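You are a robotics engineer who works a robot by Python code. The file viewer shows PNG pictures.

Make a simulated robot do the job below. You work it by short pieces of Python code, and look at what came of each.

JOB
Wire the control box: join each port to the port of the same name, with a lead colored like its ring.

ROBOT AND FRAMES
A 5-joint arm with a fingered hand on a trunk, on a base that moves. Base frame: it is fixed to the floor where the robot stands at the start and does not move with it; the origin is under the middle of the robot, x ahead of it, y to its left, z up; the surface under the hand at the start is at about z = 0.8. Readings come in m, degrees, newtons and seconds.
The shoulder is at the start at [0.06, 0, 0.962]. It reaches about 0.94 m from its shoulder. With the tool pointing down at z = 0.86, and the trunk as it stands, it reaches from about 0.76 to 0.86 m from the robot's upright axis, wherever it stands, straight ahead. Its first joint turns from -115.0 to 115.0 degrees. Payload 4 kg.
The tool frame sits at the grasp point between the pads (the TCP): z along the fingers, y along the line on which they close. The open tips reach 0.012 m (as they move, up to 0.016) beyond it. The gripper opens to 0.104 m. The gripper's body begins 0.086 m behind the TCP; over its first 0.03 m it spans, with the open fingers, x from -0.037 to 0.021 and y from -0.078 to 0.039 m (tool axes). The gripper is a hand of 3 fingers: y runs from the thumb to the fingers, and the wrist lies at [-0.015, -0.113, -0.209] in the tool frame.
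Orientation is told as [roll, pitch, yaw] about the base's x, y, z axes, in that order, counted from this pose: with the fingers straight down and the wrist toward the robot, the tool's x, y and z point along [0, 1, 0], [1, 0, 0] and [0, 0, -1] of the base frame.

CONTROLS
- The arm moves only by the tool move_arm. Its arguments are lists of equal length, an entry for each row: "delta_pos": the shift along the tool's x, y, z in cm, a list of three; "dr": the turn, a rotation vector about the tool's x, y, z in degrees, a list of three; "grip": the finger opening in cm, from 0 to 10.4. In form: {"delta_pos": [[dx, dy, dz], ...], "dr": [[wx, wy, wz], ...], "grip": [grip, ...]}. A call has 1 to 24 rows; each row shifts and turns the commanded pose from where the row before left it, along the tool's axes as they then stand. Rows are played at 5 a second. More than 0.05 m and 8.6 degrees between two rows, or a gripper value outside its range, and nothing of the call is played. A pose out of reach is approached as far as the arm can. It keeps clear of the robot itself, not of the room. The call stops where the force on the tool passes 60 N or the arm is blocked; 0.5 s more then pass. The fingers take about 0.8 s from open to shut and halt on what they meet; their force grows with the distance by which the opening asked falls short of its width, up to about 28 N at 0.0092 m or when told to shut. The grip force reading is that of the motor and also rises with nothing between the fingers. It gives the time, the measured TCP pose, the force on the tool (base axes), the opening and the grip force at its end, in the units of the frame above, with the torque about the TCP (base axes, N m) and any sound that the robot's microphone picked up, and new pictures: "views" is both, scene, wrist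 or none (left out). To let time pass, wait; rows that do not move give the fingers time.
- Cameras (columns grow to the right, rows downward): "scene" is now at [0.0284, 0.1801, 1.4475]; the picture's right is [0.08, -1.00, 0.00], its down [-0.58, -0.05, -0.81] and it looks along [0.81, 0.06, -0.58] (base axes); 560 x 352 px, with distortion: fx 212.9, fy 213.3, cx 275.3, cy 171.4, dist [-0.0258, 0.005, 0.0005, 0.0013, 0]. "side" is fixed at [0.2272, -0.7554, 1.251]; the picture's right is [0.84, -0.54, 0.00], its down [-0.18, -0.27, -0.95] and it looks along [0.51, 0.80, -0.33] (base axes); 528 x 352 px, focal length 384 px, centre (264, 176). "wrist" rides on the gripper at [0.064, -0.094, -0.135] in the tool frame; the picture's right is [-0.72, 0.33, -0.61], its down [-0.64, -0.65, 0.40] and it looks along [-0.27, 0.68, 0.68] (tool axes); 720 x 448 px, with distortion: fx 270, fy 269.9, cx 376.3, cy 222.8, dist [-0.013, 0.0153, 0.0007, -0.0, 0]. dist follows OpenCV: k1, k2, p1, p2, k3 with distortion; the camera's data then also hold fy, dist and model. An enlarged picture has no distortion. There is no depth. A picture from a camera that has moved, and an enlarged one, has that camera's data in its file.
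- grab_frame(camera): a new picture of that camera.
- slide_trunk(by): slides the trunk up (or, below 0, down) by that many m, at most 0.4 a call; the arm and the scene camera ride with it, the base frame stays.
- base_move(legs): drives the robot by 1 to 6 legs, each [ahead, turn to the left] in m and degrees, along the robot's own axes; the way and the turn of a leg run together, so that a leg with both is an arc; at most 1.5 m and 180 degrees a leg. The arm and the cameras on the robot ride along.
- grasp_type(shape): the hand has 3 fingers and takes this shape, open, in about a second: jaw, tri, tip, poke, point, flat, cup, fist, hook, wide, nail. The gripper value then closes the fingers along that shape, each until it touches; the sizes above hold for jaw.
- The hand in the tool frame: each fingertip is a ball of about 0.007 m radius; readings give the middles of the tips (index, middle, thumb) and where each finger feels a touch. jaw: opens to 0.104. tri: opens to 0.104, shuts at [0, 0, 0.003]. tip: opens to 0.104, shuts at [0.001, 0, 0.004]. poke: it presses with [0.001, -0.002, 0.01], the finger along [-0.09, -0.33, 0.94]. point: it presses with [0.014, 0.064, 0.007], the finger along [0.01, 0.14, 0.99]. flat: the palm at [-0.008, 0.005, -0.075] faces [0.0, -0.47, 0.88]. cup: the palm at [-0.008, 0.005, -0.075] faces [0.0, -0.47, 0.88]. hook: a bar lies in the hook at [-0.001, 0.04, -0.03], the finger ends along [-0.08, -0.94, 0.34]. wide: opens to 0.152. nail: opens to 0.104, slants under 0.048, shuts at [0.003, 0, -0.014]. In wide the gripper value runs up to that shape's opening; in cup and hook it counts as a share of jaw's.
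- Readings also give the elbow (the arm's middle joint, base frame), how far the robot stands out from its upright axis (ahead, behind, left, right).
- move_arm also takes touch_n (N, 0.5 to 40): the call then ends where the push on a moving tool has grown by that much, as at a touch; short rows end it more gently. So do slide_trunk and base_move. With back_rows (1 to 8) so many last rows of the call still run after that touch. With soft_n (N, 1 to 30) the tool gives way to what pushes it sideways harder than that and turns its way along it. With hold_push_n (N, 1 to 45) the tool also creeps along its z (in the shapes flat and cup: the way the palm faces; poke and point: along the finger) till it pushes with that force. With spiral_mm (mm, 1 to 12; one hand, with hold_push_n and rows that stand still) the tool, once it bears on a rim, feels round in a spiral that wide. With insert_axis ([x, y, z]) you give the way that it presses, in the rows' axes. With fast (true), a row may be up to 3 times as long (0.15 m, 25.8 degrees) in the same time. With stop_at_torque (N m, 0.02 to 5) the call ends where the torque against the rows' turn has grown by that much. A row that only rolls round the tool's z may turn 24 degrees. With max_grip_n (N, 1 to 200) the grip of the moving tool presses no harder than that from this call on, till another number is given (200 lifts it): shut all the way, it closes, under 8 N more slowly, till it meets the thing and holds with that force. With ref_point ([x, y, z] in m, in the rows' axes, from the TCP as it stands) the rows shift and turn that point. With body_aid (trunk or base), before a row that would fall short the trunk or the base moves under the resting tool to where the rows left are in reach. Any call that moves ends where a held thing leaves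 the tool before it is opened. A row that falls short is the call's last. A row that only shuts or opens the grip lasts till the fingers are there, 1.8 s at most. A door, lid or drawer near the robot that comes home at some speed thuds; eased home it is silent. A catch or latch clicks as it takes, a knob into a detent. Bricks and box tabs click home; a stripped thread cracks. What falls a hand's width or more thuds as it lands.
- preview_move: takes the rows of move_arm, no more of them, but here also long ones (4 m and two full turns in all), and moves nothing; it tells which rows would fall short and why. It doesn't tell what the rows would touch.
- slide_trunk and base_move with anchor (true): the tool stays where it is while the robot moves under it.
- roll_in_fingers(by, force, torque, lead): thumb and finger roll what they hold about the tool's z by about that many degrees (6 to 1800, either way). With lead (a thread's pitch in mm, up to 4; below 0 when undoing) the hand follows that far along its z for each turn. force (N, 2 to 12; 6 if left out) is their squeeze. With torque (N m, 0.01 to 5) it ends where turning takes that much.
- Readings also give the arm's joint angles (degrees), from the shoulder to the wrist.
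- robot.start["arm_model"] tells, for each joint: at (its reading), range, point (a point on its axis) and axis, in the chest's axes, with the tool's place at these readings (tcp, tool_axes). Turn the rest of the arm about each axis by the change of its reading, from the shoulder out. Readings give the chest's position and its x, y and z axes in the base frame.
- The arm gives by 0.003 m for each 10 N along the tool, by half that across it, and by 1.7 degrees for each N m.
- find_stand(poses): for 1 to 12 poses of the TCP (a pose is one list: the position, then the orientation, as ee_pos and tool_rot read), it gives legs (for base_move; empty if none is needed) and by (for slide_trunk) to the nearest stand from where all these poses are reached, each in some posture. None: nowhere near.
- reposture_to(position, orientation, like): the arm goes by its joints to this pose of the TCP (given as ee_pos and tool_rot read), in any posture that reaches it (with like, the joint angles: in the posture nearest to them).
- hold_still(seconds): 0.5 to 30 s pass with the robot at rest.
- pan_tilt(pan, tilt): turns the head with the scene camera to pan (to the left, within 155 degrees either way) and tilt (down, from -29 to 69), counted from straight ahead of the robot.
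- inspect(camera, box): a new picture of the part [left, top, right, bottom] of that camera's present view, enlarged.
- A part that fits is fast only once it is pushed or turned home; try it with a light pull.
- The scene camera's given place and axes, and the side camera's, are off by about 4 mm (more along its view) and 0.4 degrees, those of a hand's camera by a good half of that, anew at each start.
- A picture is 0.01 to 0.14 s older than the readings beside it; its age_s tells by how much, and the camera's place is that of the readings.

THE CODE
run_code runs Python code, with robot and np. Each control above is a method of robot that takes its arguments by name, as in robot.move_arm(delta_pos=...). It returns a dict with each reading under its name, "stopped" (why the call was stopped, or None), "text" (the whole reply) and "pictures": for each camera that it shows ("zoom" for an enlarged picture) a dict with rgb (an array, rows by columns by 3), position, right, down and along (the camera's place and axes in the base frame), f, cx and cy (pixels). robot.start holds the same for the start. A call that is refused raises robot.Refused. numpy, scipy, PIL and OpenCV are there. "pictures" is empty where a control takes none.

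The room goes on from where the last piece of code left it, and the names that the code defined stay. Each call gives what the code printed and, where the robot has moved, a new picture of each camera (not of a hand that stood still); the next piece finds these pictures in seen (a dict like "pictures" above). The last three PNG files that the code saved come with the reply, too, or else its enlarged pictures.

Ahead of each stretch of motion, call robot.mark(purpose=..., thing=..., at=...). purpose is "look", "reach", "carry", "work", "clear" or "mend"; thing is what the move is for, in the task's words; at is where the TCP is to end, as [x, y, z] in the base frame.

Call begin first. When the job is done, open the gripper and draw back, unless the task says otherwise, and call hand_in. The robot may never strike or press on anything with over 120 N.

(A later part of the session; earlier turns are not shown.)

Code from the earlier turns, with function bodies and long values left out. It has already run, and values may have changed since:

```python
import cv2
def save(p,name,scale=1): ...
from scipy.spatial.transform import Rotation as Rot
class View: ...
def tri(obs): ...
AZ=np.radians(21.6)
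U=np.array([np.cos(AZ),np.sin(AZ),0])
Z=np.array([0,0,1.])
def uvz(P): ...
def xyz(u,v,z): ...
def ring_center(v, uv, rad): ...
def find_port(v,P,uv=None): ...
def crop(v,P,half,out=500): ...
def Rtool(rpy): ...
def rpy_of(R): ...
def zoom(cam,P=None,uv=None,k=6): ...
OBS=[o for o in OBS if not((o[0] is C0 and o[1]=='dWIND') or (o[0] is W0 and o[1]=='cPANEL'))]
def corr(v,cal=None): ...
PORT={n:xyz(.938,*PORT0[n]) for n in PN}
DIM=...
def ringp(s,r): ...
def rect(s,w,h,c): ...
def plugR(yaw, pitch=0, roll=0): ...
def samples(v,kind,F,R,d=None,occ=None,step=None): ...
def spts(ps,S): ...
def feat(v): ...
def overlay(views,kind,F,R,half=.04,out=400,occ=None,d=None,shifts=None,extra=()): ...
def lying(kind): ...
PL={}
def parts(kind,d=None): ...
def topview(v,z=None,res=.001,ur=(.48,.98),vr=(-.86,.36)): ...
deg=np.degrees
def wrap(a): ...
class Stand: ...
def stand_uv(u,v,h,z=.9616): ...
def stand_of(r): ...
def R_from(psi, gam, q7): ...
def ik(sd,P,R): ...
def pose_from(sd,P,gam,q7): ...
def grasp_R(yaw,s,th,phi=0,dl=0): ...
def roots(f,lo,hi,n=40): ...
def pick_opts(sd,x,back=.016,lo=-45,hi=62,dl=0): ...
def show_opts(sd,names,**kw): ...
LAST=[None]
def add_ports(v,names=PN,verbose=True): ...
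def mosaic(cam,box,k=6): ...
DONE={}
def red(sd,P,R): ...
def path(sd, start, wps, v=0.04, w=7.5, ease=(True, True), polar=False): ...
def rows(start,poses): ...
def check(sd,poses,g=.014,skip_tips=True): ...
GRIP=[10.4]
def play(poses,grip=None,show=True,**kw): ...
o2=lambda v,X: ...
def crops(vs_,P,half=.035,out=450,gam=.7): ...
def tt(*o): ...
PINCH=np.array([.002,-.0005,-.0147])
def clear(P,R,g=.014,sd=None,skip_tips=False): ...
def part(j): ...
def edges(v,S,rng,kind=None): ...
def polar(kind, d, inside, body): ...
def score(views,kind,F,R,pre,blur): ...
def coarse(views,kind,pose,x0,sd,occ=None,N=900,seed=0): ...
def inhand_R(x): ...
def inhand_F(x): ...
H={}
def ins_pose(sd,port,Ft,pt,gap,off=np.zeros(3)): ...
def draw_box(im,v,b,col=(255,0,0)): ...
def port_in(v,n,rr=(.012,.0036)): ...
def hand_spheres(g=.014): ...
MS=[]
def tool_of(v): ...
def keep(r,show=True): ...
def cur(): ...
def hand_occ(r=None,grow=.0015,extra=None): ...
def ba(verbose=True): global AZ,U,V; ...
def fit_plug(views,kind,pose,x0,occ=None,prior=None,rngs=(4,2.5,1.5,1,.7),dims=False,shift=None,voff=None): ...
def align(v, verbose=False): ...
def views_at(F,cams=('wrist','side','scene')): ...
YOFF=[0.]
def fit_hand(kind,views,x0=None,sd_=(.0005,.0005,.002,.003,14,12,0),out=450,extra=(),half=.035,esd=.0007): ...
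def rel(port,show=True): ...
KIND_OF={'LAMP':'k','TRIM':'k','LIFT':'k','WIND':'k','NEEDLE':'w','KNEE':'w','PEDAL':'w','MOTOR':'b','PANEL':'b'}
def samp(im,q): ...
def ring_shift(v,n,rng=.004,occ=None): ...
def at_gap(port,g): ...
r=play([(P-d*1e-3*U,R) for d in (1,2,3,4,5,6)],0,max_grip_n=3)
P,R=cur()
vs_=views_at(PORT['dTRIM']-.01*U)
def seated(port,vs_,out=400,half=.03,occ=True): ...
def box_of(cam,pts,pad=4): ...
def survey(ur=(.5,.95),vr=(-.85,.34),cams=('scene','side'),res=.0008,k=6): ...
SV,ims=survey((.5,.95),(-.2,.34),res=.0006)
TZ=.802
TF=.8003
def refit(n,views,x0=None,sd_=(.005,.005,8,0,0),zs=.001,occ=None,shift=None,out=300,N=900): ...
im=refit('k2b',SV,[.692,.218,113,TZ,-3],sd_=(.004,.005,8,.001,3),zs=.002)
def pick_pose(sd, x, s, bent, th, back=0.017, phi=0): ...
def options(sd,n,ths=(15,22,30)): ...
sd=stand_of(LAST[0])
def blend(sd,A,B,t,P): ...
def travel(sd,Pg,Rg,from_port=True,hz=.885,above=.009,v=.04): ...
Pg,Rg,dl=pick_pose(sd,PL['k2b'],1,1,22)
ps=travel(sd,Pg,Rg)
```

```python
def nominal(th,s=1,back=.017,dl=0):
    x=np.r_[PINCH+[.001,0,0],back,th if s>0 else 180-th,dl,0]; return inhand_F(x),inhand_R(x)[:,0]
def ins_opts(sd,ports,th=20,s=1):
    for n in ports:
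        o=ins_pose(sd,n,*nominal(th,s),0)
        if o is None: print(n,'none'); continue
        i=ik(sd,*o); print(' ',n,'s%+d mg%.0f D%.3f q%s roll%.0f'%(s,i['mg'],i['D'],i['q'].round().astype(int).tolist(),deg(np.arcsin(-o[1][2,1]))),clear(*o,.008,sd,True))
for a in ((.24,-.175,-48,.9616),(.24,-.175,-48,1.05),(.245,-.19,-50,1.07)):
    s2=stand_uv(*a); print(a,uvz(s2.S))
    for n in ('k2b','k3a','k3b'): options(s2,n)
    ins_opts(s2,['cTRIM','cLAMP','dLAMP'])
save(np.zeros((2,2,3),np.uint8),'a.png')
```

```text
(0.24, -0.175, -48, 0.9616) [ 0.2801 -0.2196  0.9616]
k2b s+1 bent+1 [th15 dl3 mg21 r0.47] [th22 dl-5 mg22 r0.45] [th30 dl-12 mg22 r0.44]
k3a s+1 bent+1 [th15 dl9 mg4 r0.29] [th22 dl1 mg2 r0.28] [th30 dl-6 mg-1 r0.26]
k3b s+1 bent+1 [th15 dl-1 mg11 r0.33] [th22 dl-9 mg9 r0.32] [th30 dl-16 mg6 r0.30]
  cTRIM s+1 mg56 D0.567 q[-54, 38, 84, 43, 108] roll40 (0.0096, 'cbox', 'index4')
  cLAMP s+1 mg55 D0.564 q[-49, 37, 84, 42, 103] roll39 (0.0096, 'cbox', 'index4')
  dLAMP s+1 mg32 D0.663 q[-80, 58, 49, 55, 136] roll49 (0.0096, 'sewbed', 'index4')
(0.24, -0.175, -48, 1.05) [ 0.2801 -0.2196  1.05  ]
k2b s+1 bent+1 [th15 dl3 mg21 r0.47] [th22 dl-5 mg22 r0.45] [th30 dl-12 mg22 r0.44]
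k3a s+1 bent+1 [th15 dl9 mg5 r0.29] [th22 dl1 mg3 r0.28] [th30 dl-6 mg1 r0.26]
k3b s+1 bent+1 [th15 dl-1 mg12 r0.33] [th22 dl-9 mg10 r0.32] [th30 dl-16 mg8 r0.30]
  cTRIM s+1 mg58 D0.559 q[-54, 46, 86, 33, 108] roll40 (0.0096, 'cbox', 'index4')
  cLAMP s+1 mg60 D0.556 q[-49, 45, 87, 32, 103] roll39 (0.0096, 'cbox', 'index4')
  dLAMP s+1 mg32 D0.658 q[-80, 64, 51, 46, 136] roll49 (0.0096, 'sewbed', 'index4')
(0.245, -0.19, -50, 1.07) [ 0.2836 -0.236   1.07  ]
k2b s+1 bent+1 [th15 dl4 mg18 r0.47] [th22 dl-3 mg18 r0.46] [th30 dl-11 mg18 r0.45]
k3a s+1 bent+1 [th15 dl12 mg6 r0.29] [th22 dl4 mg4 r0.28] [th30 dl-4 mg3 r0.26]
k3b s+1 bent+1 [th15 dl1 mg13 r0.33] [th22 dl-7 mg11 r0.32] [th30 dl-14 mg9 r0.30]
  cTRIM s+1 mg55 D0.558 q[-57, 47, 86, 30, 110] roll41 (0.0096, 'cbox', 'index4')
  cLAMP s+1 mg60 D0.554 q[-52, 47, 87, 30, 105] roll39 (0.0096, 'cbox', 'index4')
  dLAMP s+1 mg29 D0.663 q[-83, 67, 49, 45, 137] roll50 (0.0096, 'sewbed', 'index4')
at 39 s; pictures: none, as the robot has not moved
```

```python
def retreat(): P,R=cur(); return [(P-.018*R[:,2]-.004*U,R),(P-.04*R[:,2]-.03*U+.005*Z,R)]
def let_go(ps,g=2.3):
    # first row opens in place with a slight lead, the rest draws back
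    P,R=cur(); return play([(P-.0003*U,R)]*2+ps,g,max_grip_n=200)
sd=stand_of(LAST[0]); Q=xyz(.76,.15,.92)
robot.mark(purpose='clear',thing='plug in the machine TRIM port',at=Q.round(3).tolist())
ps=path(sd,cur(),retreat()+[(Q,pose_from(sd,Q,0,45))]); check(sd,ps,.024)
r=let_go(ps)
Pg,Rg,dl=pick_pose(stand_uv(.224,-.165,-50),PL['k2b'],1,1,22)
robot.mark(purpose='reach',thing='black lead, second plug (for TRIM)',at=Pg.round(3).tolist())
r=keep(robot.base_move(legs=[[0,-28],[.148,0]],anchor=True))
def where():
    sd=stand_of(LAST[0]); print('axis',uvz(np.r_[sd.xy,0])[:2].round(3),'heading %.1f'%wrap(sd.hd-deg(AZ)),'shoulder',uvz(sd.S).round(3),'out',LAST[0]['stands out']); return sd
sd=where(); print(ik(sd,*cur())); options(sd,'k2b')
save(seated('dTRIM',views_at(PORT['dTRIM']-.01*U,('side','scene')),occ=False),'a.png')
```

```text
rows 15 min margin 32 min r 0.58 clear (0.0072, 'dTRIM', 'middle3') at row 0 end q [-40.  47.  50.  83.  45.]
t 43.3 stop:  | uvz [0.7592 0.1513 0.919 ] F [ 0.3 -0.3  0.1] w 0.0231 ff 0.0 q [-40, 47, 51, 82, 45] {}
  err mm [-0.8  1.3 -1. ] deg [ 0.2  -0.33 -0.11]
t 51.2 stop:  | uvz [0.7587 0.1522 0.9206] F [-0.1  0.6 -0.2] w 0.0231 ff 0.1 q [-83, 44, 56, 80, 60] {}
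axis [ 0.224 -0.166] heading -50.6 shoulder [ 0.262 -0.212  0.963] out [0.286, 0.286, 0.696, 0.326]
{'q': array([-83.2989,  44.1781,  55.7376,  80.0307,  60.1932]), 'off': np.float64(0.005368904270417576), 'psi': np.float64(54.691183848959646), 'gam': np.float64(0.05352332214437847), 'D': np.float64(0.6484671761850932), 'mg': np.float64(28.701100163509693), 'W': array([0.6803, 0.4062, 1.156 ]), 'E': array([0.4747, 0.1159, 1.1801]), 'r': np.float64(0.6190191748049207)}
k2b s+1 bent+1 [th15 dl1 mg20 r0.47] [th22 dl-6 mg21 r0.46] [th30 dl-14 mg21 r0.45]
at 51 s; pictures: scene, wrist, side, a.png
```

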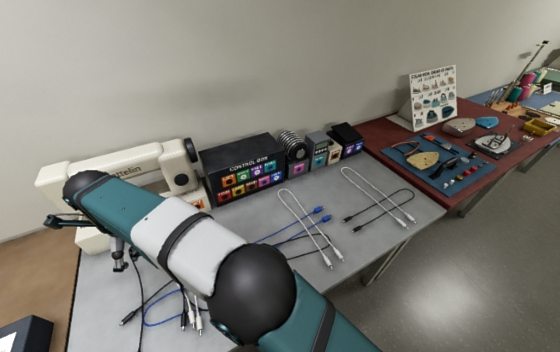

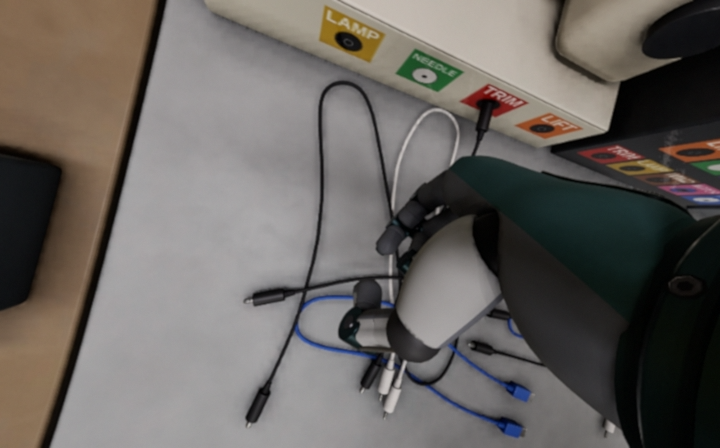

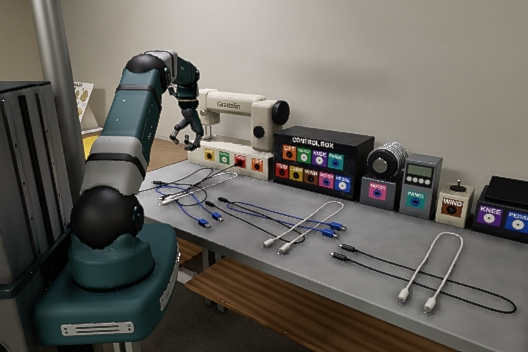

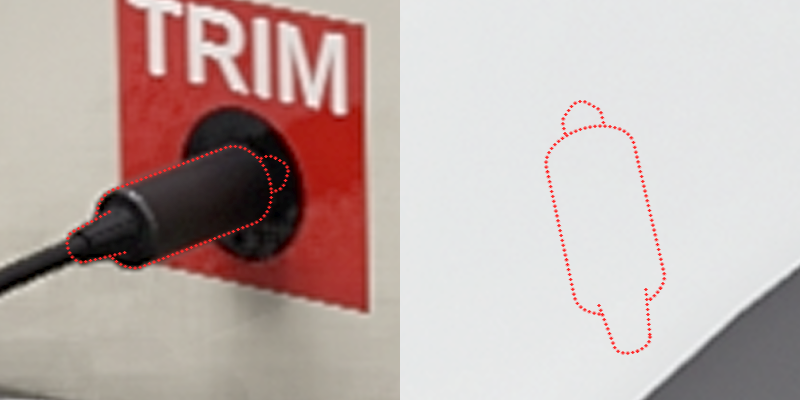

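```python
PINCH=np.array([.0025,-.001,-.0147])
JOB={}
def look_pick():
    n=JOB['n']; P,R=cur(); G=P+R@PINCH; oc=hand_occ(grow=.0005); vw=corr(zoom('wrist',G-.006*Z,k=4))
    im=refit(n,[vw],occ=oc,sd_=(.003,.003,4,0,0),zs=.0003,out=400)
    Pg,Rg,dl=pick_pose(stand_of(LAST[0]),PL[n],*JOB['mode']); print('to go mm',(uvz(Pg-P)*1e3).round(1),'dl %.0f'%dl,'turn %.1f'%deg(Rot.from_matrix(R.T@Rg).magnitude()))
    return np.hstack([im,crops([corr(zoom('side',G,k=6))],G,half=.05,out=400,gam=.6)])
def reach(n,s,bent,th,thing,back=.017,from_port=False,g=2.3,via=None,**kw):
    sd=stand_of(LAST[0]); JOB.update(n=n,mode=(s,bent,th,back)); Pg,Rg,dl=pick_pose(sd,PL[n],s,bent,th,back)
    P,R=cur(); w=retreat() if from_port else []; A=w[-1] if w else (P,R); top=(Pg+.04*Z,Rg)
    if via is None:
        m=(A[0]+top[0])/2; m[2]=max(m[2],.88); via=[blend(sd,A,top,.5,m)] if np.linalg.norm(A[0]-top[0])>.15 else []
    ps=path(sd,(P,R),w+via+[top,(Pg+.009*Z,Rg)],**kw); mg,cl=check(sd,ps,g*.01)
    assert mg>1 and cl>.002
    robot.mark(purpose='reach',thing=thing,at=Pg.round(3).tolist())
    r=let_go(ps,g) if from_port else play(ps,g)
    return look_pick()
def grip(lift=True,push=3,force=5):
    sd=stand_of(LAST[0]); n=JOB['n']; P,R=cur(); Pg,Rg,dl=pick_pose(sd,PL[n],*JOB['mode'])
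    ps=[(Pg+h*1e-3*Z,Rg) for h in (6,3.5,1.5,0,-1.5,-3,-4.5,-6)]
    r=play(ps,show=False,touch_n=2.5); P,R=cur(); print('down:',(r['stopped'] or 'no touch')[:20],'tips z',(P+np.array(r['fingertips'])@R.T)[[0,2],2].round(4),'off',(uvz(P-Pg)*1e3).round(1),r.get('touch'))
    r=keep(robot.move_arm(delta_pos=[[0,0,0]],dr=[[0,0,0]],grip=[0],max_grip_n=force,hold_push_n=push,insert_axis=(R.T@-Z).round(4).tolist())); GRIP[0]=0
    if lift:
        P,R=cur(); r=play([(P+h*1e-3*Z,R) for h in (5,11,16)],0,show=False); print('lift: w',r['gripper_width'],'ff',r['finger_force'],r['stopped'],r['fingertips'])
    s,bent,th,back=JOB['mode']; H['x']=np.r_[0,0,0,back,th if s>0 else 180-th,0,0]
    P,R=cur(); vw=corr(zoom('wrist',P+R@PINCH+.005*plugR(PL[n][2])[:,0],k=5))
    return fit_hand(n[0],[vw],sd_=(.0005,.0005,.002,.003,12,15,0),out=400)
save(reach('k2b',1,1,24,'black lead, second plug (for TRIM)'),'a.png')
```

```text
rows 11 min margin 21 min r 0.46 clear (0.0175, 'table', 'middle3') at row 10 end q [-91.  30. 110.  -4.  36.]
t 54.0 stop:  | uvz [0.6991 0.2049 0.8022] F [0.4 0.  0.3] w 0.0231 ff 0.0 q [-91, 30, 110, -3, 36] {}
  err mm [-0.5 -1.  -1.1] deg [-0.24 -0.09 -0.13]
k2b [  0.6929   0.2184 112.1614   0.802   -2.0129] [('wrist', 142, 0.87)] moved [-0.5  0.4]
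to go mm [ 0.4  1.6 -7.9] dl -10 turn 0.3
at 54 s; pictures: scene, wrist, side, a.png
```

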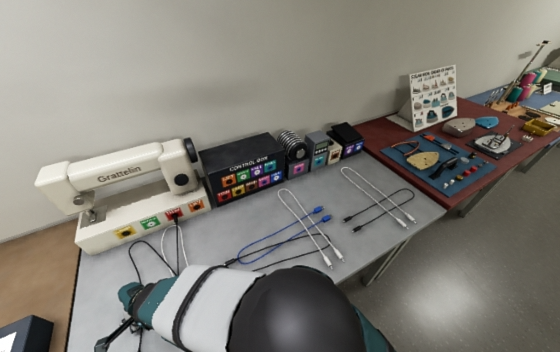

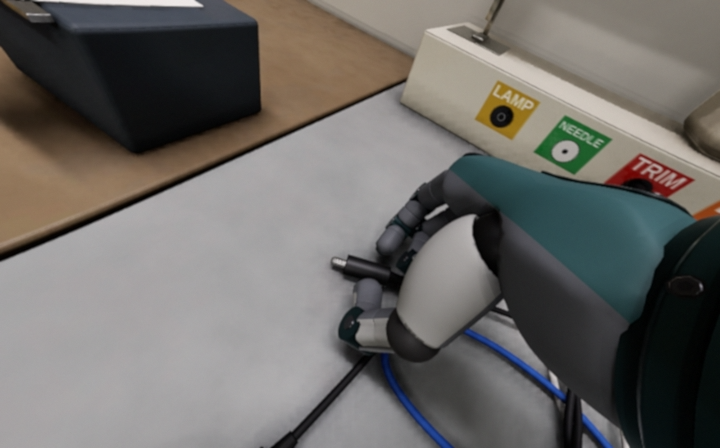

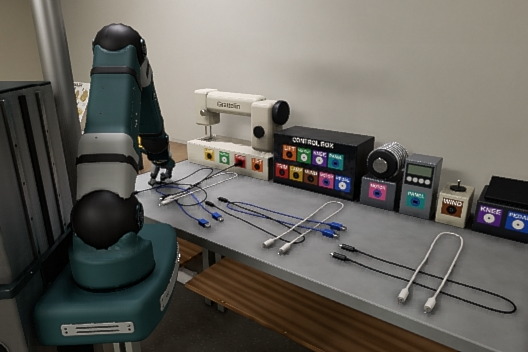

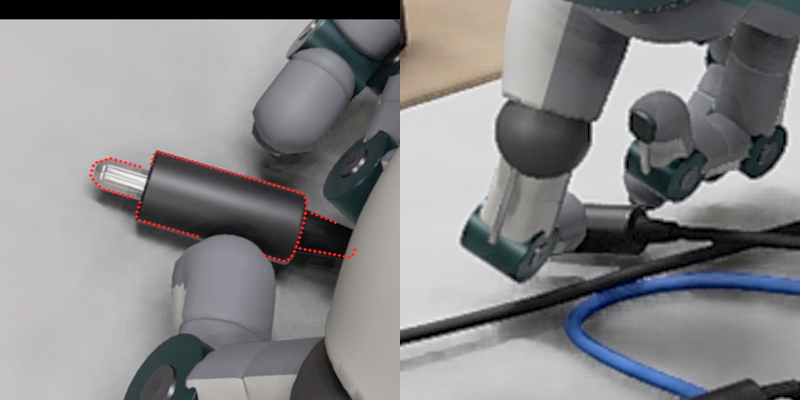

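```python
save(grip(),'a.png')
```

```text
down: stopped in row 7: th tips z [0.809  0.8096] off [ 0.9 -0.2  1.3] [None, None, [-0.0024, -0.0213, -0.0071]]
t 57.0 stop:  | uvz [0.7    0.2073 0.7929] F [ 0.2 -0.1  0.2] w 0.01 ff 3.4 q [-91, 31, 110, -5, 37] {'touch': [[0.0018, 0.0054, -0.0142], None, [0.0029, -0.0098, -0.0122]]}
lift: w 0.0084 ff 3.0 None [[0.0023, 0.0102, -0.0131], [-0.0083, -0.0026, -0.0537], [0.0028, -0.0143, -0.015]]
in hand: off [0.8 0.7] back 16.6 th 27.6 dl -6.8 roll -0.0 [('wrist', 121, 0.83)] e [-0.  0.  0.]
at 58 s; pictures: scene, wrist, side, a.png
```

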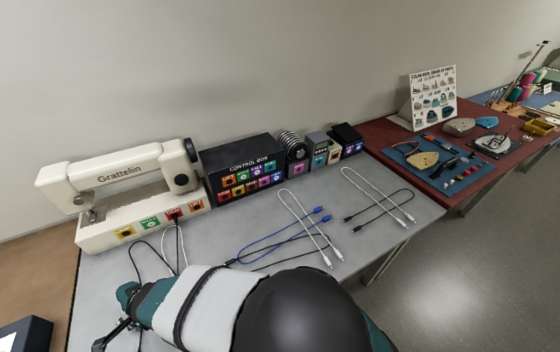

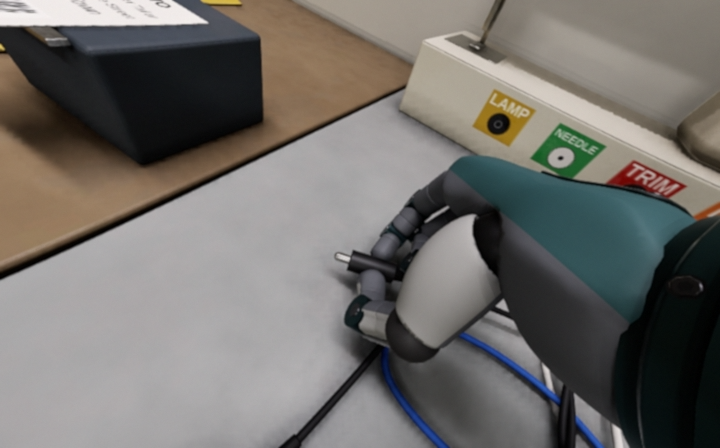

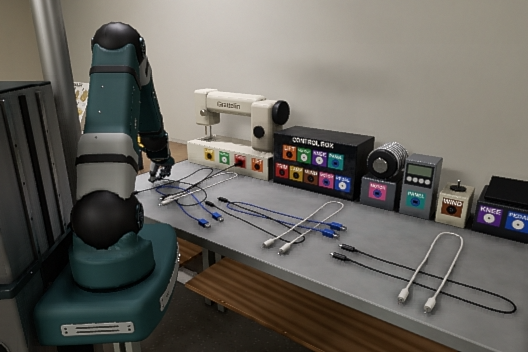

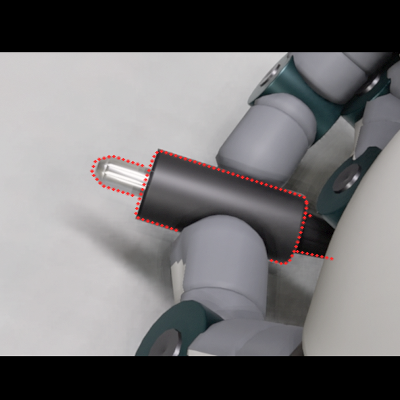

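```python
def at_gap(port,g,sd=None): return ins_pose(sd or stand_of(LAST[0]),port,H['F'],H['B'][:,0],g,-H['e'])
def look_port(port,cams=('wrist','side','scene'),sd_=(.0005,.0005,.002,.003,12,12,0),ring=True,out=400,half=.035):
    P,R=cur(); F=P+R@H['F']; vs=views_at(F+.004*U,cams); JOB['views']=vs
    im=fit_hand(H['kind'],vs,out=out,extra=[PORT[port]],half=half,sd_=sd_); rel(port)
    if ring and -(vs[0].c-PORT[port])@U>.012:
        o=ring_shift(vs[0],port,occ=hand_occ())
        if o is not None:
            print('ring in wrist view off by mm',o[1].round(1),'quality %.2f'%o[2])
            if o[2]>.8 and np.linalg.norm(o[1])<2.5: OBS.append((vs[0],port,vs[0].proj(PORT[port])+o[0]))
    return im
def carry(port,thing,via=None,hz=.88,gap=None,force=13,v=.028,**kw):
    sd=stand_of(LAST[0]); P,R=cur(); H['e']=np.zeros(3); JOB['port']=port; gap=gap or DIM[H['kind']][3]+.012
    fin=at_gap(port,0); print('seated: margin %.0f'%ik(sd,*fin)['mg'],clear(*fin,.008,sd,True))
    Pi,Ri=at_gap(port,gap); Pv,Rv=at_gap(port,gap+.04); Pv=Pv+.012*Z; A=(P+.012*Z,R)
    if via is None: m=(P+Pv)/2; m[2]=max(hz,m[2]); via=[m]
    ps=path(sd,(P,R),[A]+[blend(sd,A,(Pv,Rv),(i+1)/(len(via)+1),np.array(m)) for i,m in enumerate(via)]+[(Pv,Rv),(Pi,Ri)],v=v); mg,cl=check(sd,ps,.008)
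    assert mg>1 and cl>.003
    robot.mark(purpose='carry',thing=thing,at=Pi.round(3).tolist())
    r=play(ps,0,max_grip_n=force)
    return look_port(port,**kw)
save(carry('cTRIM','black lead, second plug, to the control box TRIM port',via=[xyz(.71,.10,.89),xyz(.77,-.05,.89)]),'a.png')
```

```text
seated: margin 54 (0.0096, 'cbox', 'thumb4')
rows 21 min margin 21 min r 0.40 clear (0.0243, 'table', 'middle6') at row 20 end q [-56.  36.  87.  39. 119.]
t 62.8 stop:  | uvz [ 0.9046 -0.1253  0.8327] F [ 0.   0.9 -0.9] w 0.006 ff 5.8 q [-56, 37, 86, 40, 118] {'touch': [[0.0032, 0.0055, -0.0132], None, [0.0027, -0.0085, -0.0145]]}
  err mm [ 1.7  2.2 -1.4] deg [-0.22  0.29  0.19]
in hand: off [0.8 0.1] back 16.6 th 16.7 dl -2.8 roll -0.0 [('wrist', 120, 0.69), ('side', 14, 0.57), ('scene', 37, 0.68)] e [0.4 0.3 0.1]
tip-port uvz mm [-9.7 -1.6  0.2] face gap 19.0 yaw -10.2 pitch 4.8 
ring in wrist view off by mm [1.6 0.1] quality 1.00
at 63 s; pictures: scene, wrist, side, a.png
```

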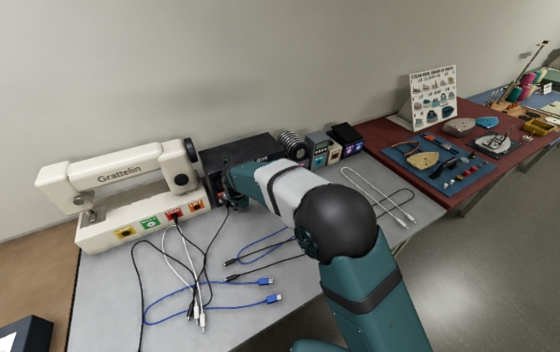

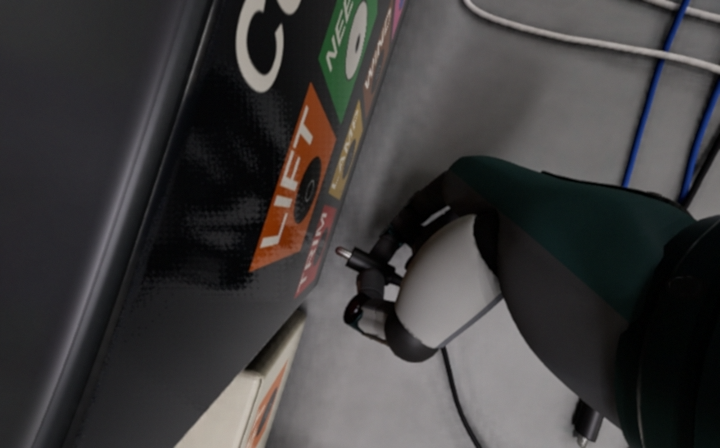

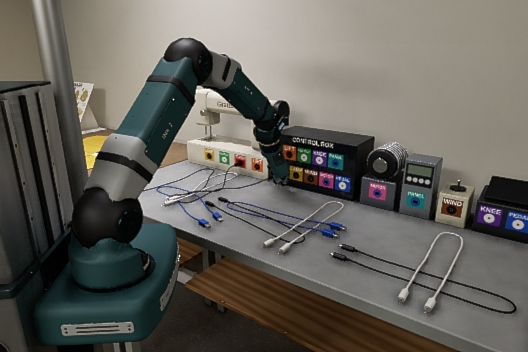

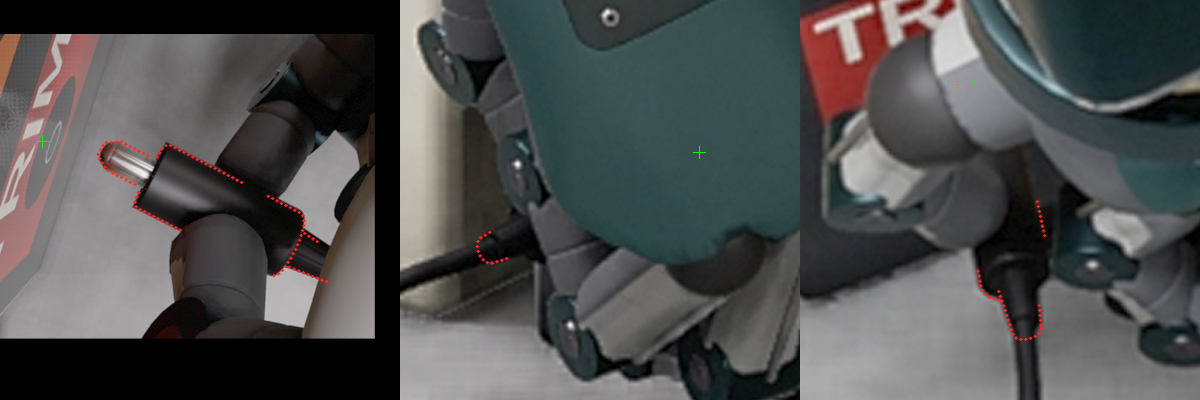

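```python
print(LAST[0]['fingertips'])
def fit_hand(kind,views,x0=None,sd_=(.0005,.0005,.002,.003,14,12,0),out=450,extra=(),half=.035,esd=.0009,rings=()):
    r=LAST[0]; P,R=cur(); ft=np.array(r['fingertips']); mid=(ft[0]+ft[2])/2+[0,.0005+YOFF[0],0]; oc=hand_occ(grow=.0005)
    x0=np.array(H['x'] if x0 is None else x0,float); x0[:3]=mid if x0[2]==0 else x0[:3]
    pose=lambda x:(P+R@inhand_F(x),R@inhand_R(x))
    def prior(x):
        B=inhand_R(x); d=(x[:3]-mid)@B
        rr=[(v.proj(PORT[n]-x[7:10])-uv)/v.f*np.linalg.norm(PORT[n]-v.c)/.00025 for v,n,uv in rings]
        return np.r_[d[0]/1e-4,d[1]/.0006,d[2]/.003,x[6]/(8 if kind=='b' else .01),x[5]/25,x[7:10]/esd,np.ravel(rr)]
    x0=coarse(views[:1],kind,pose,x0,sd_,occ=oc,N=1200)
    x0,_=fit_plug(views[:1],kind,pose,np.r_[x0,0,0,0],occ=oc,prior=prior,rngs=(1.5,1,.6))
    sh=[1e-6 if v.name=='wrist' else .0002 for v in views]; vo=lambda x,v: 0 if v.name=='wrist' else x[7:10]
    x,q=fit_plug(views,kind,pose,x0,occ=oc,prior=prior,rngs=(2,1.5,1,.7,.5),shift=sh,voff=vo)
    H['x']=x[:7]; H['F']=inhand_F(x); H['B']=inhand_R(x); H['kind']=kind; H['e']=x[7:10]; F,B=pose(x)
    print('in hand: off',((x[:3]-mid)@H['B']*1e3).round(1)[1:],'back %.1f th %.1f dl %.1f roll %.1f'%(x[3]*1e3,*x[4:7]),q,'e',(uvz(H['e'])*1e3).round(1))
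    return np.hstack([overlay([v],kind,F+vo(x,v),B,out=out,occ=oc,extra=[Q-(H['e'] if v.name=='wrist' else 0) for Q in extra],half=half) for v in views])
YOFF[0]=-.0008
def look_port(port,cams=('wrist','side','scene'),sd_=(.0005,.0005,.002,.003,12,12,0),ring=True,out=400,half=.035,reuse=False):
    P,R=cur(); F=P+R@H['F']; vs=JOB['views'] if reuse else views_at(F+.004*U,cams); JOB['views']=vs; rings=[]
    if ring and -(vs[0].c-PORT[port])@U>.010:
        o=ring_shift(vs[0],port,occ=hand_occ())
        if o is not None:
            print('ring off by mm',o[1].round(1),'quality %.2f'%o[2],end='; ')
            if o[2]>.8 and np.linalg.norm(o[1])<3.2:
                rings=[(vs[0],port,vs[0].proj(PORT[port])+o[0])]
                if not reuse: OBS.extend(rings)
    im=fit_hand(H['kind'],vs,out=out,extra=[PORT[port]],half=half,sd_=sd_,rings=rings); rel(port)
    return im
im=look_port('cTRIM',reuse=True,sd_=(.0005,.0005,.001,.001,3,3,0)); save(im,'a.png'); print(np.array(MS)[:,:6].mean(0),np.array(MS).std(0))
fin=at_gap('cTRIM',0); print(clear(*fin,.008,stand_of(LAST[0]),True))
```

```text
[[0.003, 0.0091, -0.0128], [-0.0076, -0.0018, -0.0591], [0.003, -0.0133, -0.0144]]
ring off by mm [1.6 0.1] quality 1.00; in hand: off [0.  0.1] back 16.5 th 16.7 dl -2.8 roll -0.0 [('wrist', 118, 0.71), ('side', 12, 0.58), ('scene', 37, 0.65)] e [ 1.3  0.4 -0.1]
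tip-port uvz mm [-8.7 -1.5  0. ] face gap 18.1 yaw -10.2 pitch 4.7 
[  64.3422  -94.0147 -135.1228  -38.8381   47.961   134.3786] [0.7401 0.8765 0.7097 0.0852 0.0547 0.0802 0.7025 1.0978 0.7137]
(0.0113, 'cbox', 'thumb4')
at 63 s; pictures: a.png
```

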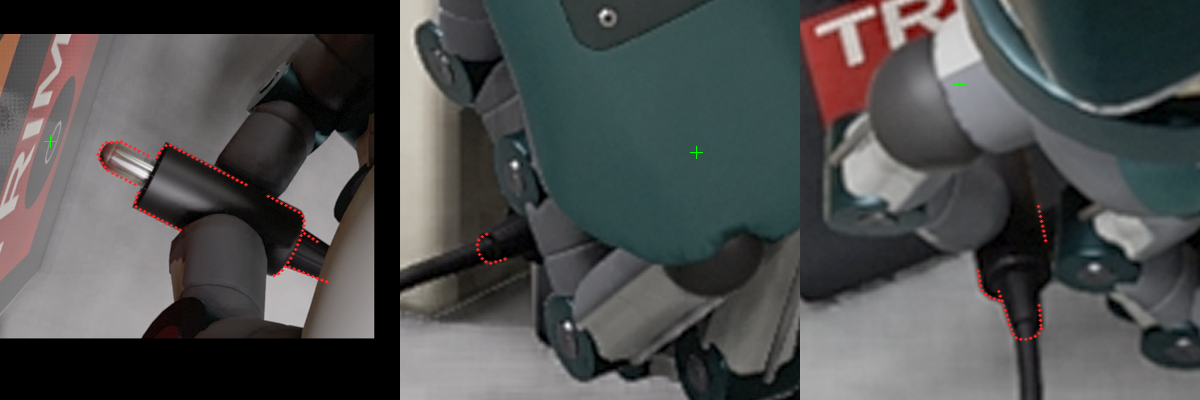

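```python
def square(port,force=14,d=.003,**kw):
    sd=stand_of(LAST[0]); ps=path(sd,cur(),[at_gap(port,DIM[H['kind']][3]+d)],v=.008,w=4); mg,cl=check(sd,ps,.008); assert mg>1 and cl>.002
    r=play(ps,0,max_grip_n=force); print(r['fingertips'])
    return look_port(port,sd_=(.0005,.0005,.001,.002,5,5,0),**kw)
save(square('cTRIM'),'a.png')
```

```text
rows 6 min margin 55 min r 0.55 clear (0.0225, 'cbox', 'camera') at row 4 end q [-55.  41.  78.  50. 107.]
t 68.2 stop:  | uvz [ 0.9105 -0.1291  0.8337] F [-0.3  1.1 -0.7] w 0.0067 ff 5.8 q [-55, 41, 77, 50, 107] {'touch': [[0.0015, 0.0042, -0.0107], None, [0.0015, -0.0083, -0.0129]]}
  err mm [ 3.  -0.5 -0.5] deg [-0.01 -0.21  0.25]
[[0.003, 0.0091, -0.0128], [-0.0076, -0.0018, -0.0591], [0.0027, -0.0134, -0.0147]]
in hand: off [ 0.2 -1.2] back 16.3 th 15.9 dl -2.3 roll 0.0 [('wrist', 119, 0.72), ('side', 56, 0.54), ('scene', 56, 0.62)] e [-0.3  0.1 -0. ]
tip-port uvz mm [-2.  0. -1.] face gap 11.5 yaw -0.7 pitch 0.5
at 68 s; pictures: scene, wrist, side, a.png
```

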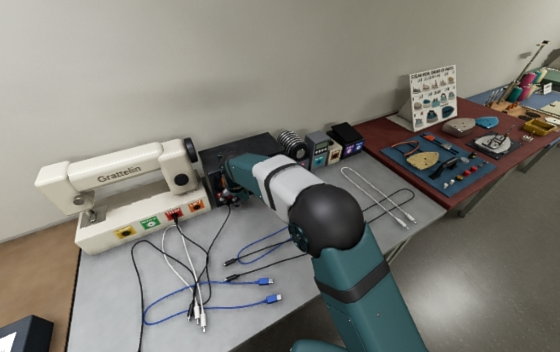

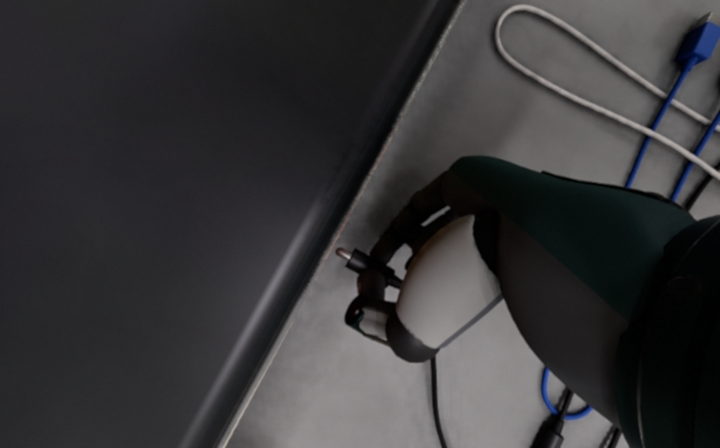

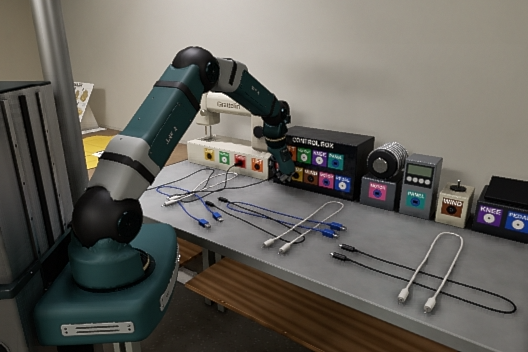

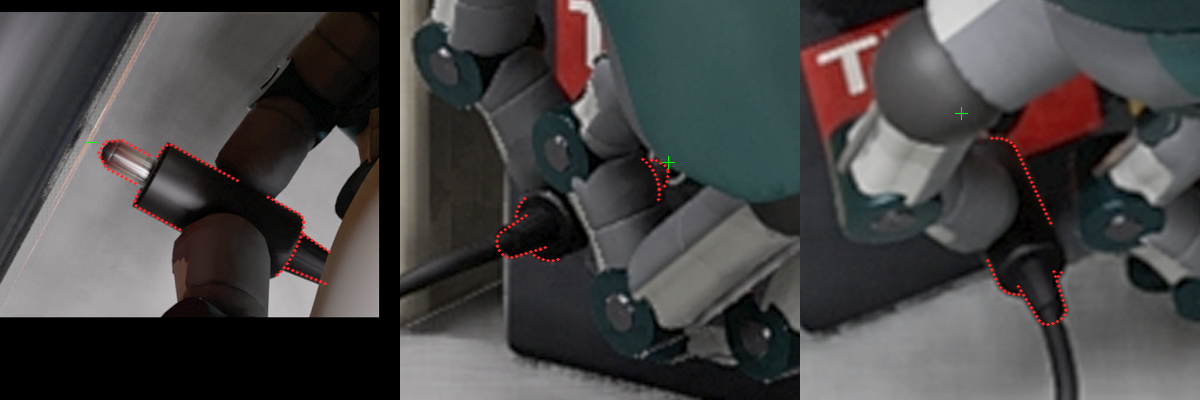

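```python
def gap_now():
    r=LAST[0]; P=(r['P']+np.array(r['ee_pos']))/2; return -(P+r['R']@H['F']-PORT[JOB['port']])@U
def enter(port,to=.002,tn=4.5):
    robot.mark(purpose='work',thing='push the plug into the %s %s port'%('control box' if port[0]=='c' else 'device',port[1:]),at=at_gap(port,0)[0].round(3).tolist())
    g0=rel(port,False); l=DIM[H['kind']][3]
    gs=[min(g0,l+.002),l+.001]+list(np.arange(l-.0005,to-1e-4,-.0015))
    r=play([at_gap(port,g) for g in gs],0,touch_n=tn); print('gap now %.1f mm'%(gap_now()*1e3)); return r
r=enter('cTRIM')
save(look_port('cTRIM',sd_=(.0005,.0005,.001,.002,4,4,0)),'a.png')
```

```text
t 70.4 stop: stopped in row 7: the force on the tool changed by as much as was asked; th | uvz [ 0.9162 -0.129   0.8364] F [-0.1  1.   0. ] w 0.006 ff 13.9 q [-55, 42, 74, 52, 106] {'touch': [[0.0022, 0.0036, -0.0095], None, [0.0031, -0.0083, -0.0123]]}
gap now 5.1 mm
in hand: off [-0.1 -1.6] back 15.6 th 27.6 dl 9.2 roll -0.0 [('wrist', 116, 0.3), ('side', 34, 0.15), ('scene', 57, 0.39)] e [-0.4  0.3 -0.3]
tip-port uvz mm [ 1.4 -0.2 -5.9] face gap 7.7 yaw -1.8 pitch -16.4
at 70 s; pictures: scene, wrist, side, a.png
```

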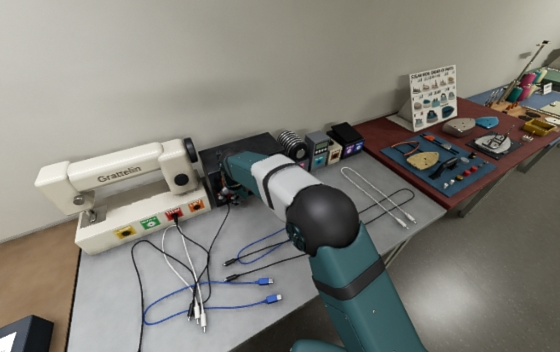

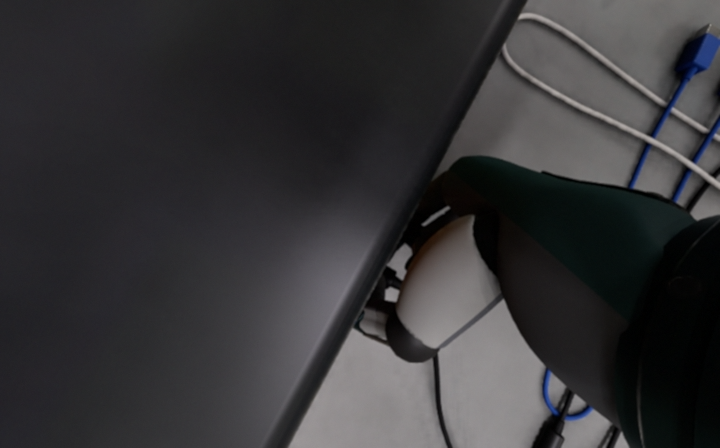

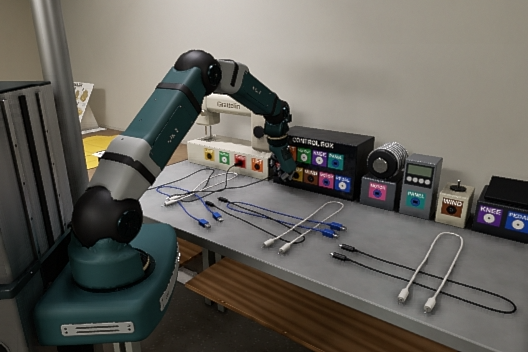

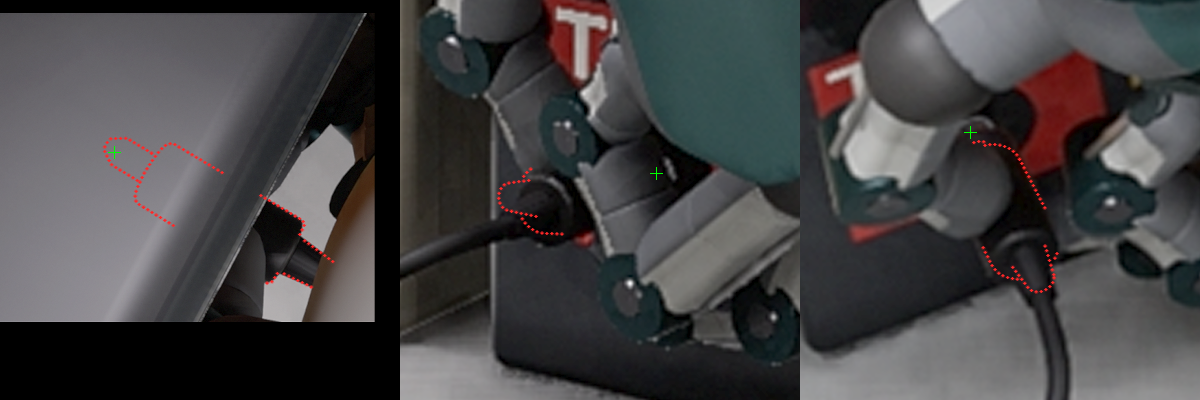

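```python
H['x'][3:7]=[.0163,15.9,-2.3,0]; H['F']=inhand_F(H['x']); H['B']=inhand_R(H['x'])
def home(extra=.004,tn=13):
    P,R=cur(); g=gap_now(); n=int(np.ceil((g+extra)/.0015))
    r=play([(P+d*U,R) for d in np.linspace(0,g+extra,n+1)[1:]],0,touch_n=tn); print('gap now %.1f mm'%(gap_now()*1e3)); return r
def tug(d=.006):
    port=JOB['port']; P,R=cur(); robot.mark(purpose='work',thing='light pull on the plug in the %s port'%port[1:],at=(P-d*U).round(3).tolist())
    r=play([(P-x*U,R) for x in np.linspace(0,d,6)[1:]],0,max_grip_n=3,show=False); print('pull %.1f N'%(np.array(r['force'])@U),r['stopped'],r.get('heard'),'moved %.1f'%((P-cur()[0])@U*1e3))
    return seated(port,views_at(PORT[port]-.015*U,('side','scene')))
r=home()
if r.get('heard'): save(tug(),'a.png')
else: save(seated('cTRIM',views_at(PORT['cTRIM']-.015*U,('side','scene'))),'a.png')
```

```text
t 72.2 stop:  | uvz [ 0.9211 -0.1296  0.8362] F [-10.8   1.1   0.3] w 0.006 ff 14.2 q [-55, 44, 72, 53, 106] {'touch': [[0.0013, 0.0041, -0.0098], None, [0.0012, -0.0074, -0.0121]]}
  err mm [-4.7 -0.6 -0.2] deg [-0.03  0.19 -0.04]
gap now 0.2 mm
at 72 s; pictures: scene, wrist, side, a.png
```

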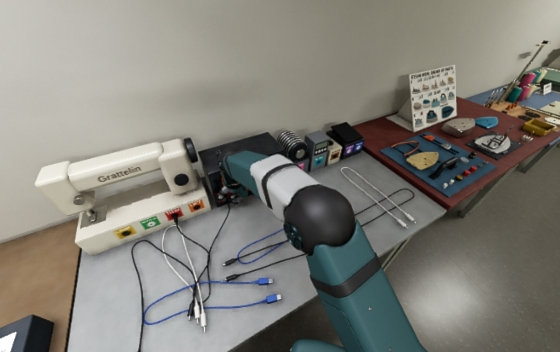

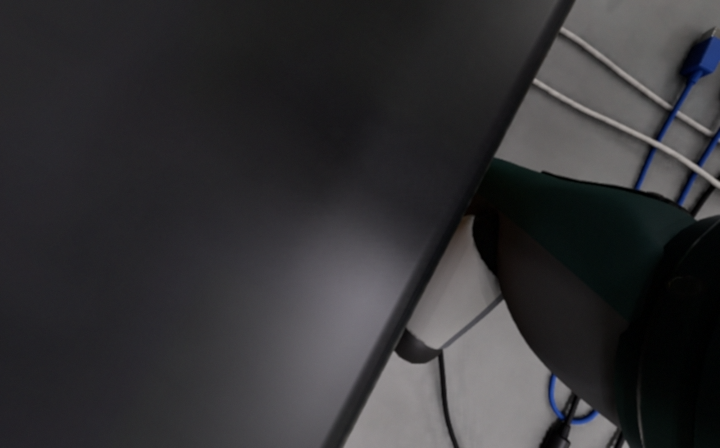

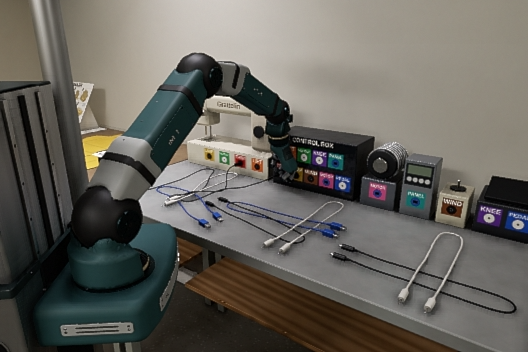

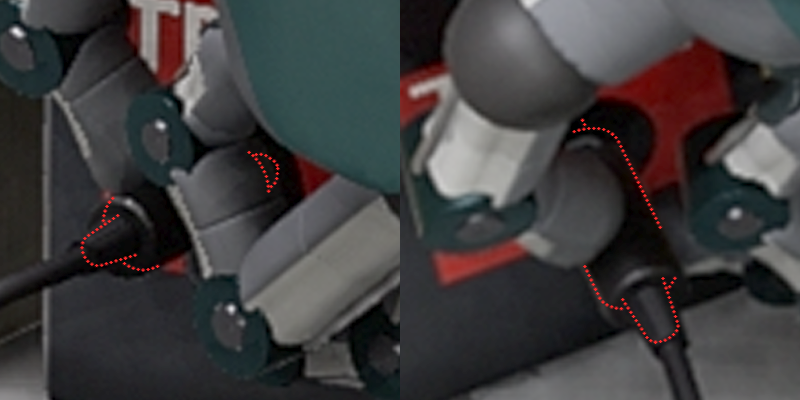

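```python
P,R=cur()
r=play([(P+d*1e-3*U,R) for d in (1.2,2.4,3.5)],0,touch_n=8); print(r['fingertips'],'gap now %.1f mm'%(gap_now()*1e3))
if r.get('heard'): save(tug(.008),'a.png')
else: save(seated('cTRIM',views_at(PORT['cTRIM']-.015*U,('side','scene'))),'a.png')
```

```text
t 73.1 stop:  | uvz [ 0.9264 -0.1298  0.836 ] F [-9.4  1.   0.5] w 0.006 ff 14.0 q [-55, 44, 71, 54, 106] {'touch': [[0.0015, 0.0041, -0.0097], None, [0.0021, -0.0075, -0.0121]]}
  err mm [ 1.8 -0.2 -0.3] deg [-0.04 -0.12 -0.06]
[[0.0026, 0.0092, -0.0127], [-0.0076, -0.0018, -0.0591], [0.0022, -0.0128, -0.0158]] gap now -4.2 mm
at 73 s; pictures: scene, wrist, side, a.png
```

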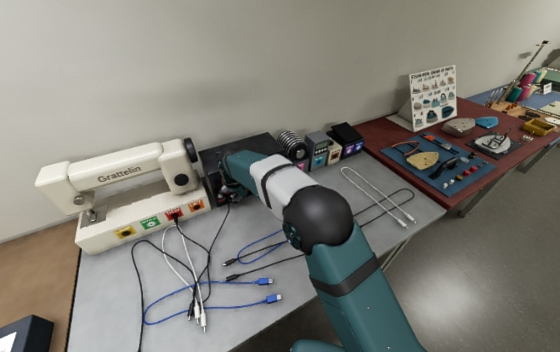

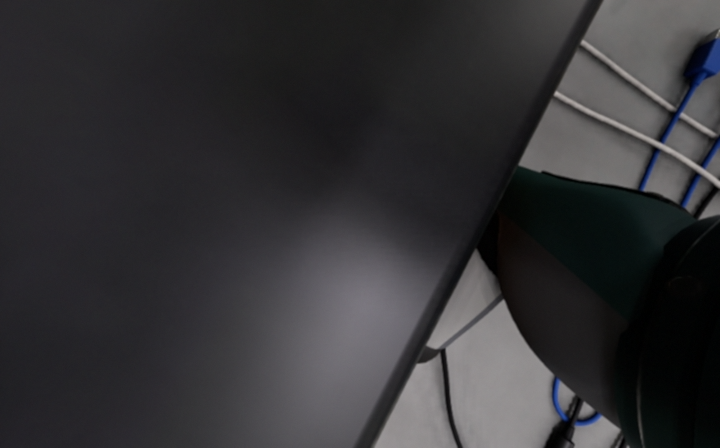

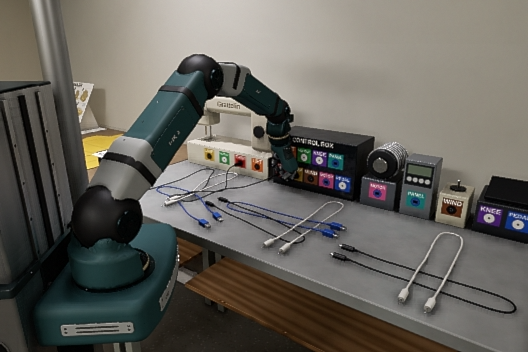

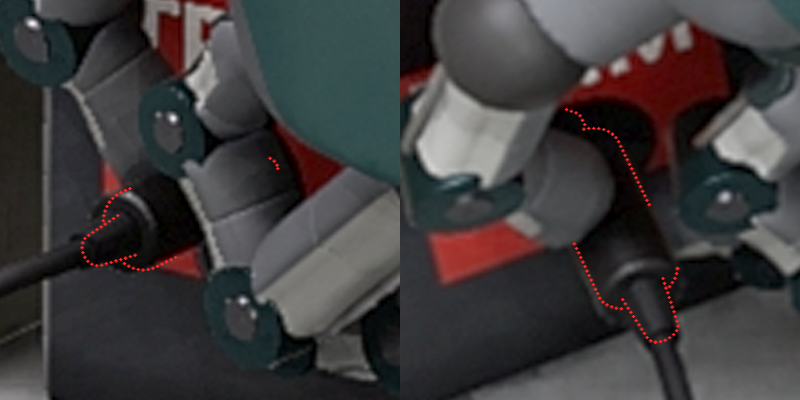

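```python
def seat_gap(port,cams=('side','scene'),out=400,half=.028,gam=.5):
    kind=KIND_OF[port[1:]]; vs=views_at(PORT[port]-.015*U,cams); oc=hand_occ(grow=.0005)
    pose=lambda x:(PORT[port]-x[0]*U,plugR(x[1],x[2],0))
    x0=coarse(vs,kind,pose,[.002,0,0],[.004,2,2],occ=oc,N=300)
    x,q=fit_plug(vs,kind,pose,x0,occ=oc,prior=lambda x:[x[1]/2,x[2]/2],rngs=(1,.7),shift=[.0002]*len(vs)); print(port,'gap %.1f mm yaw %.1f pitch %.1f'%(x[0]*1e3,x[1],x[2]),q)
    return vs
va=seat_gap('cTRIM'); vb=seat_gap('dTRIM')
save(np.hstack([crops(va,PORT['cTRIM']-.018*U,half=.028,gam=.45,out=480),crops(vb,PORT['dTRIM']-.018*U,half=.028,gam=.45,out=480)]),'a.png')
for v,n in ((va[0],'cTRIM'),(vb[0],'dTRIM'),(va[1],'cTRIM'),(vb[1],'dTRIM')):
    c=crop(v,PORT[n]-.018*U,.028*v.f/((PORT[n]-.018*U-v.c)@v.R[:,2]),480); print(n,v.name,c.proj(PORT[n]-.0277*U+.0061*Z).round(),c.proj(PORT[n]-.0287*U+.0061*Z).round(1))
```

```text
cTRIM gap 5.6 mm yaw -1.2 pitch -0.7 [('side', 53, 0.47), ('scene', 65, 0.43)]
dTRIM gap 0.1 mm yaw -0.5 pitch 1.0 [('side', 104, 0.53), ('scene', 120, 0.61)]
cTRIM side [195. 212.] [189.7 214.2]
dTRIM side [186. 210.] [180.1 212. ]
cTRIM scene [259. 262.] [262.  268.2]
dTRIM scene [237. 271.] [238.8 277. ]
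at 73 s; pictures: a.png
```

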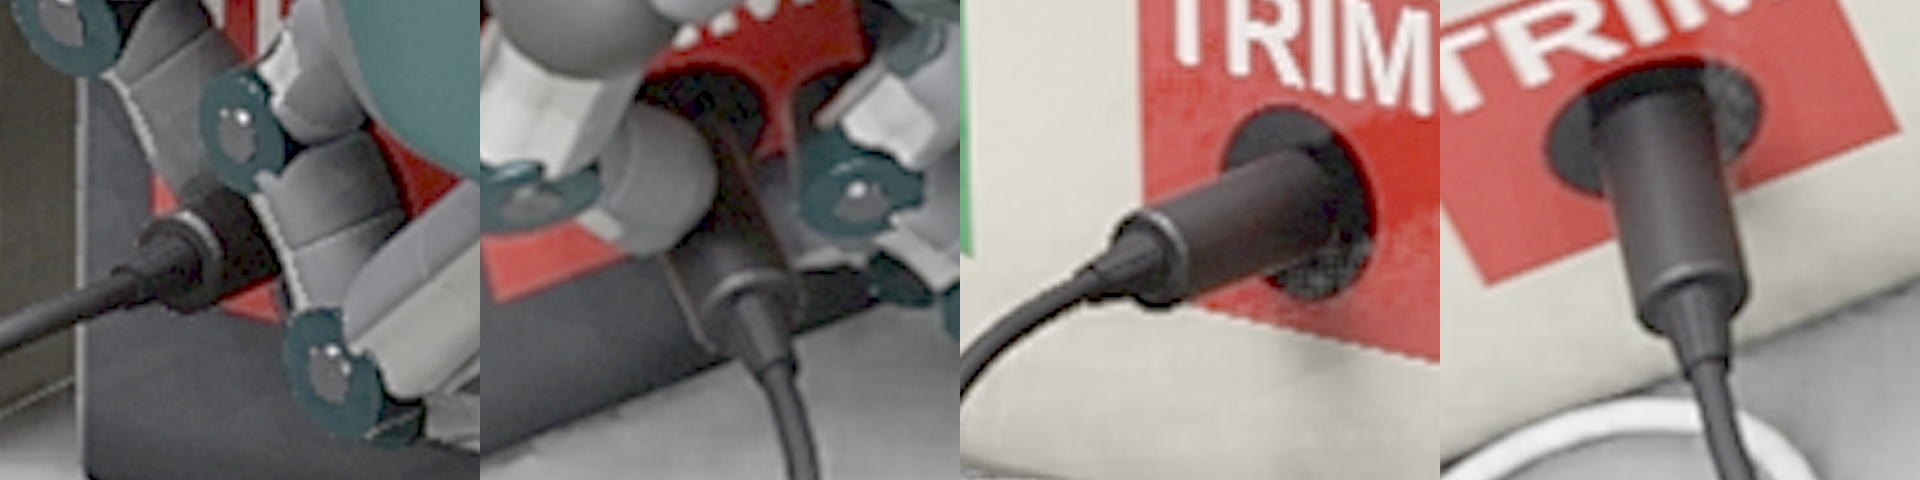

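```python
P,R=cur()
r=play([(P+d*1e-3*U,R) for d in (0,0,1.2,2.4,3.6)],0,max_grip_n=22); print(r['fingertips'],'gap now %.1f mm'%(gap_now()*1e3))
va=views_at(PORT['cTRIM']-.015*U,('side','scene')); save(crops(va,PORT['cTRIM']-.018*U,half=.028,gam=.45,out=480),'a.png')
```

```text
t 74.3 stop:  | uvz [ 0.9289 -0.1283  0.8363] F [-11.9   1.3   0.1] w 0.0051 ff 22.1 q [-55, 45, 70, 54, 106] {'touch': [[0.0008, 0.0041, -0.0101], None, [0.001, -0.0078, -0.0108]], 'heard': 'snap'}
  err mm [-1.   1.4  0.4] deg [-0.02  0.11  0.09]
[[0.0026, 0.0092, -0.0127], [-0.0076, -0.0018, -0.0591], [0.0022, -0.0128, -0.0158]] gap now -6.1 mm
at 74 s; pictures: scene, wrist, side, a.png
```

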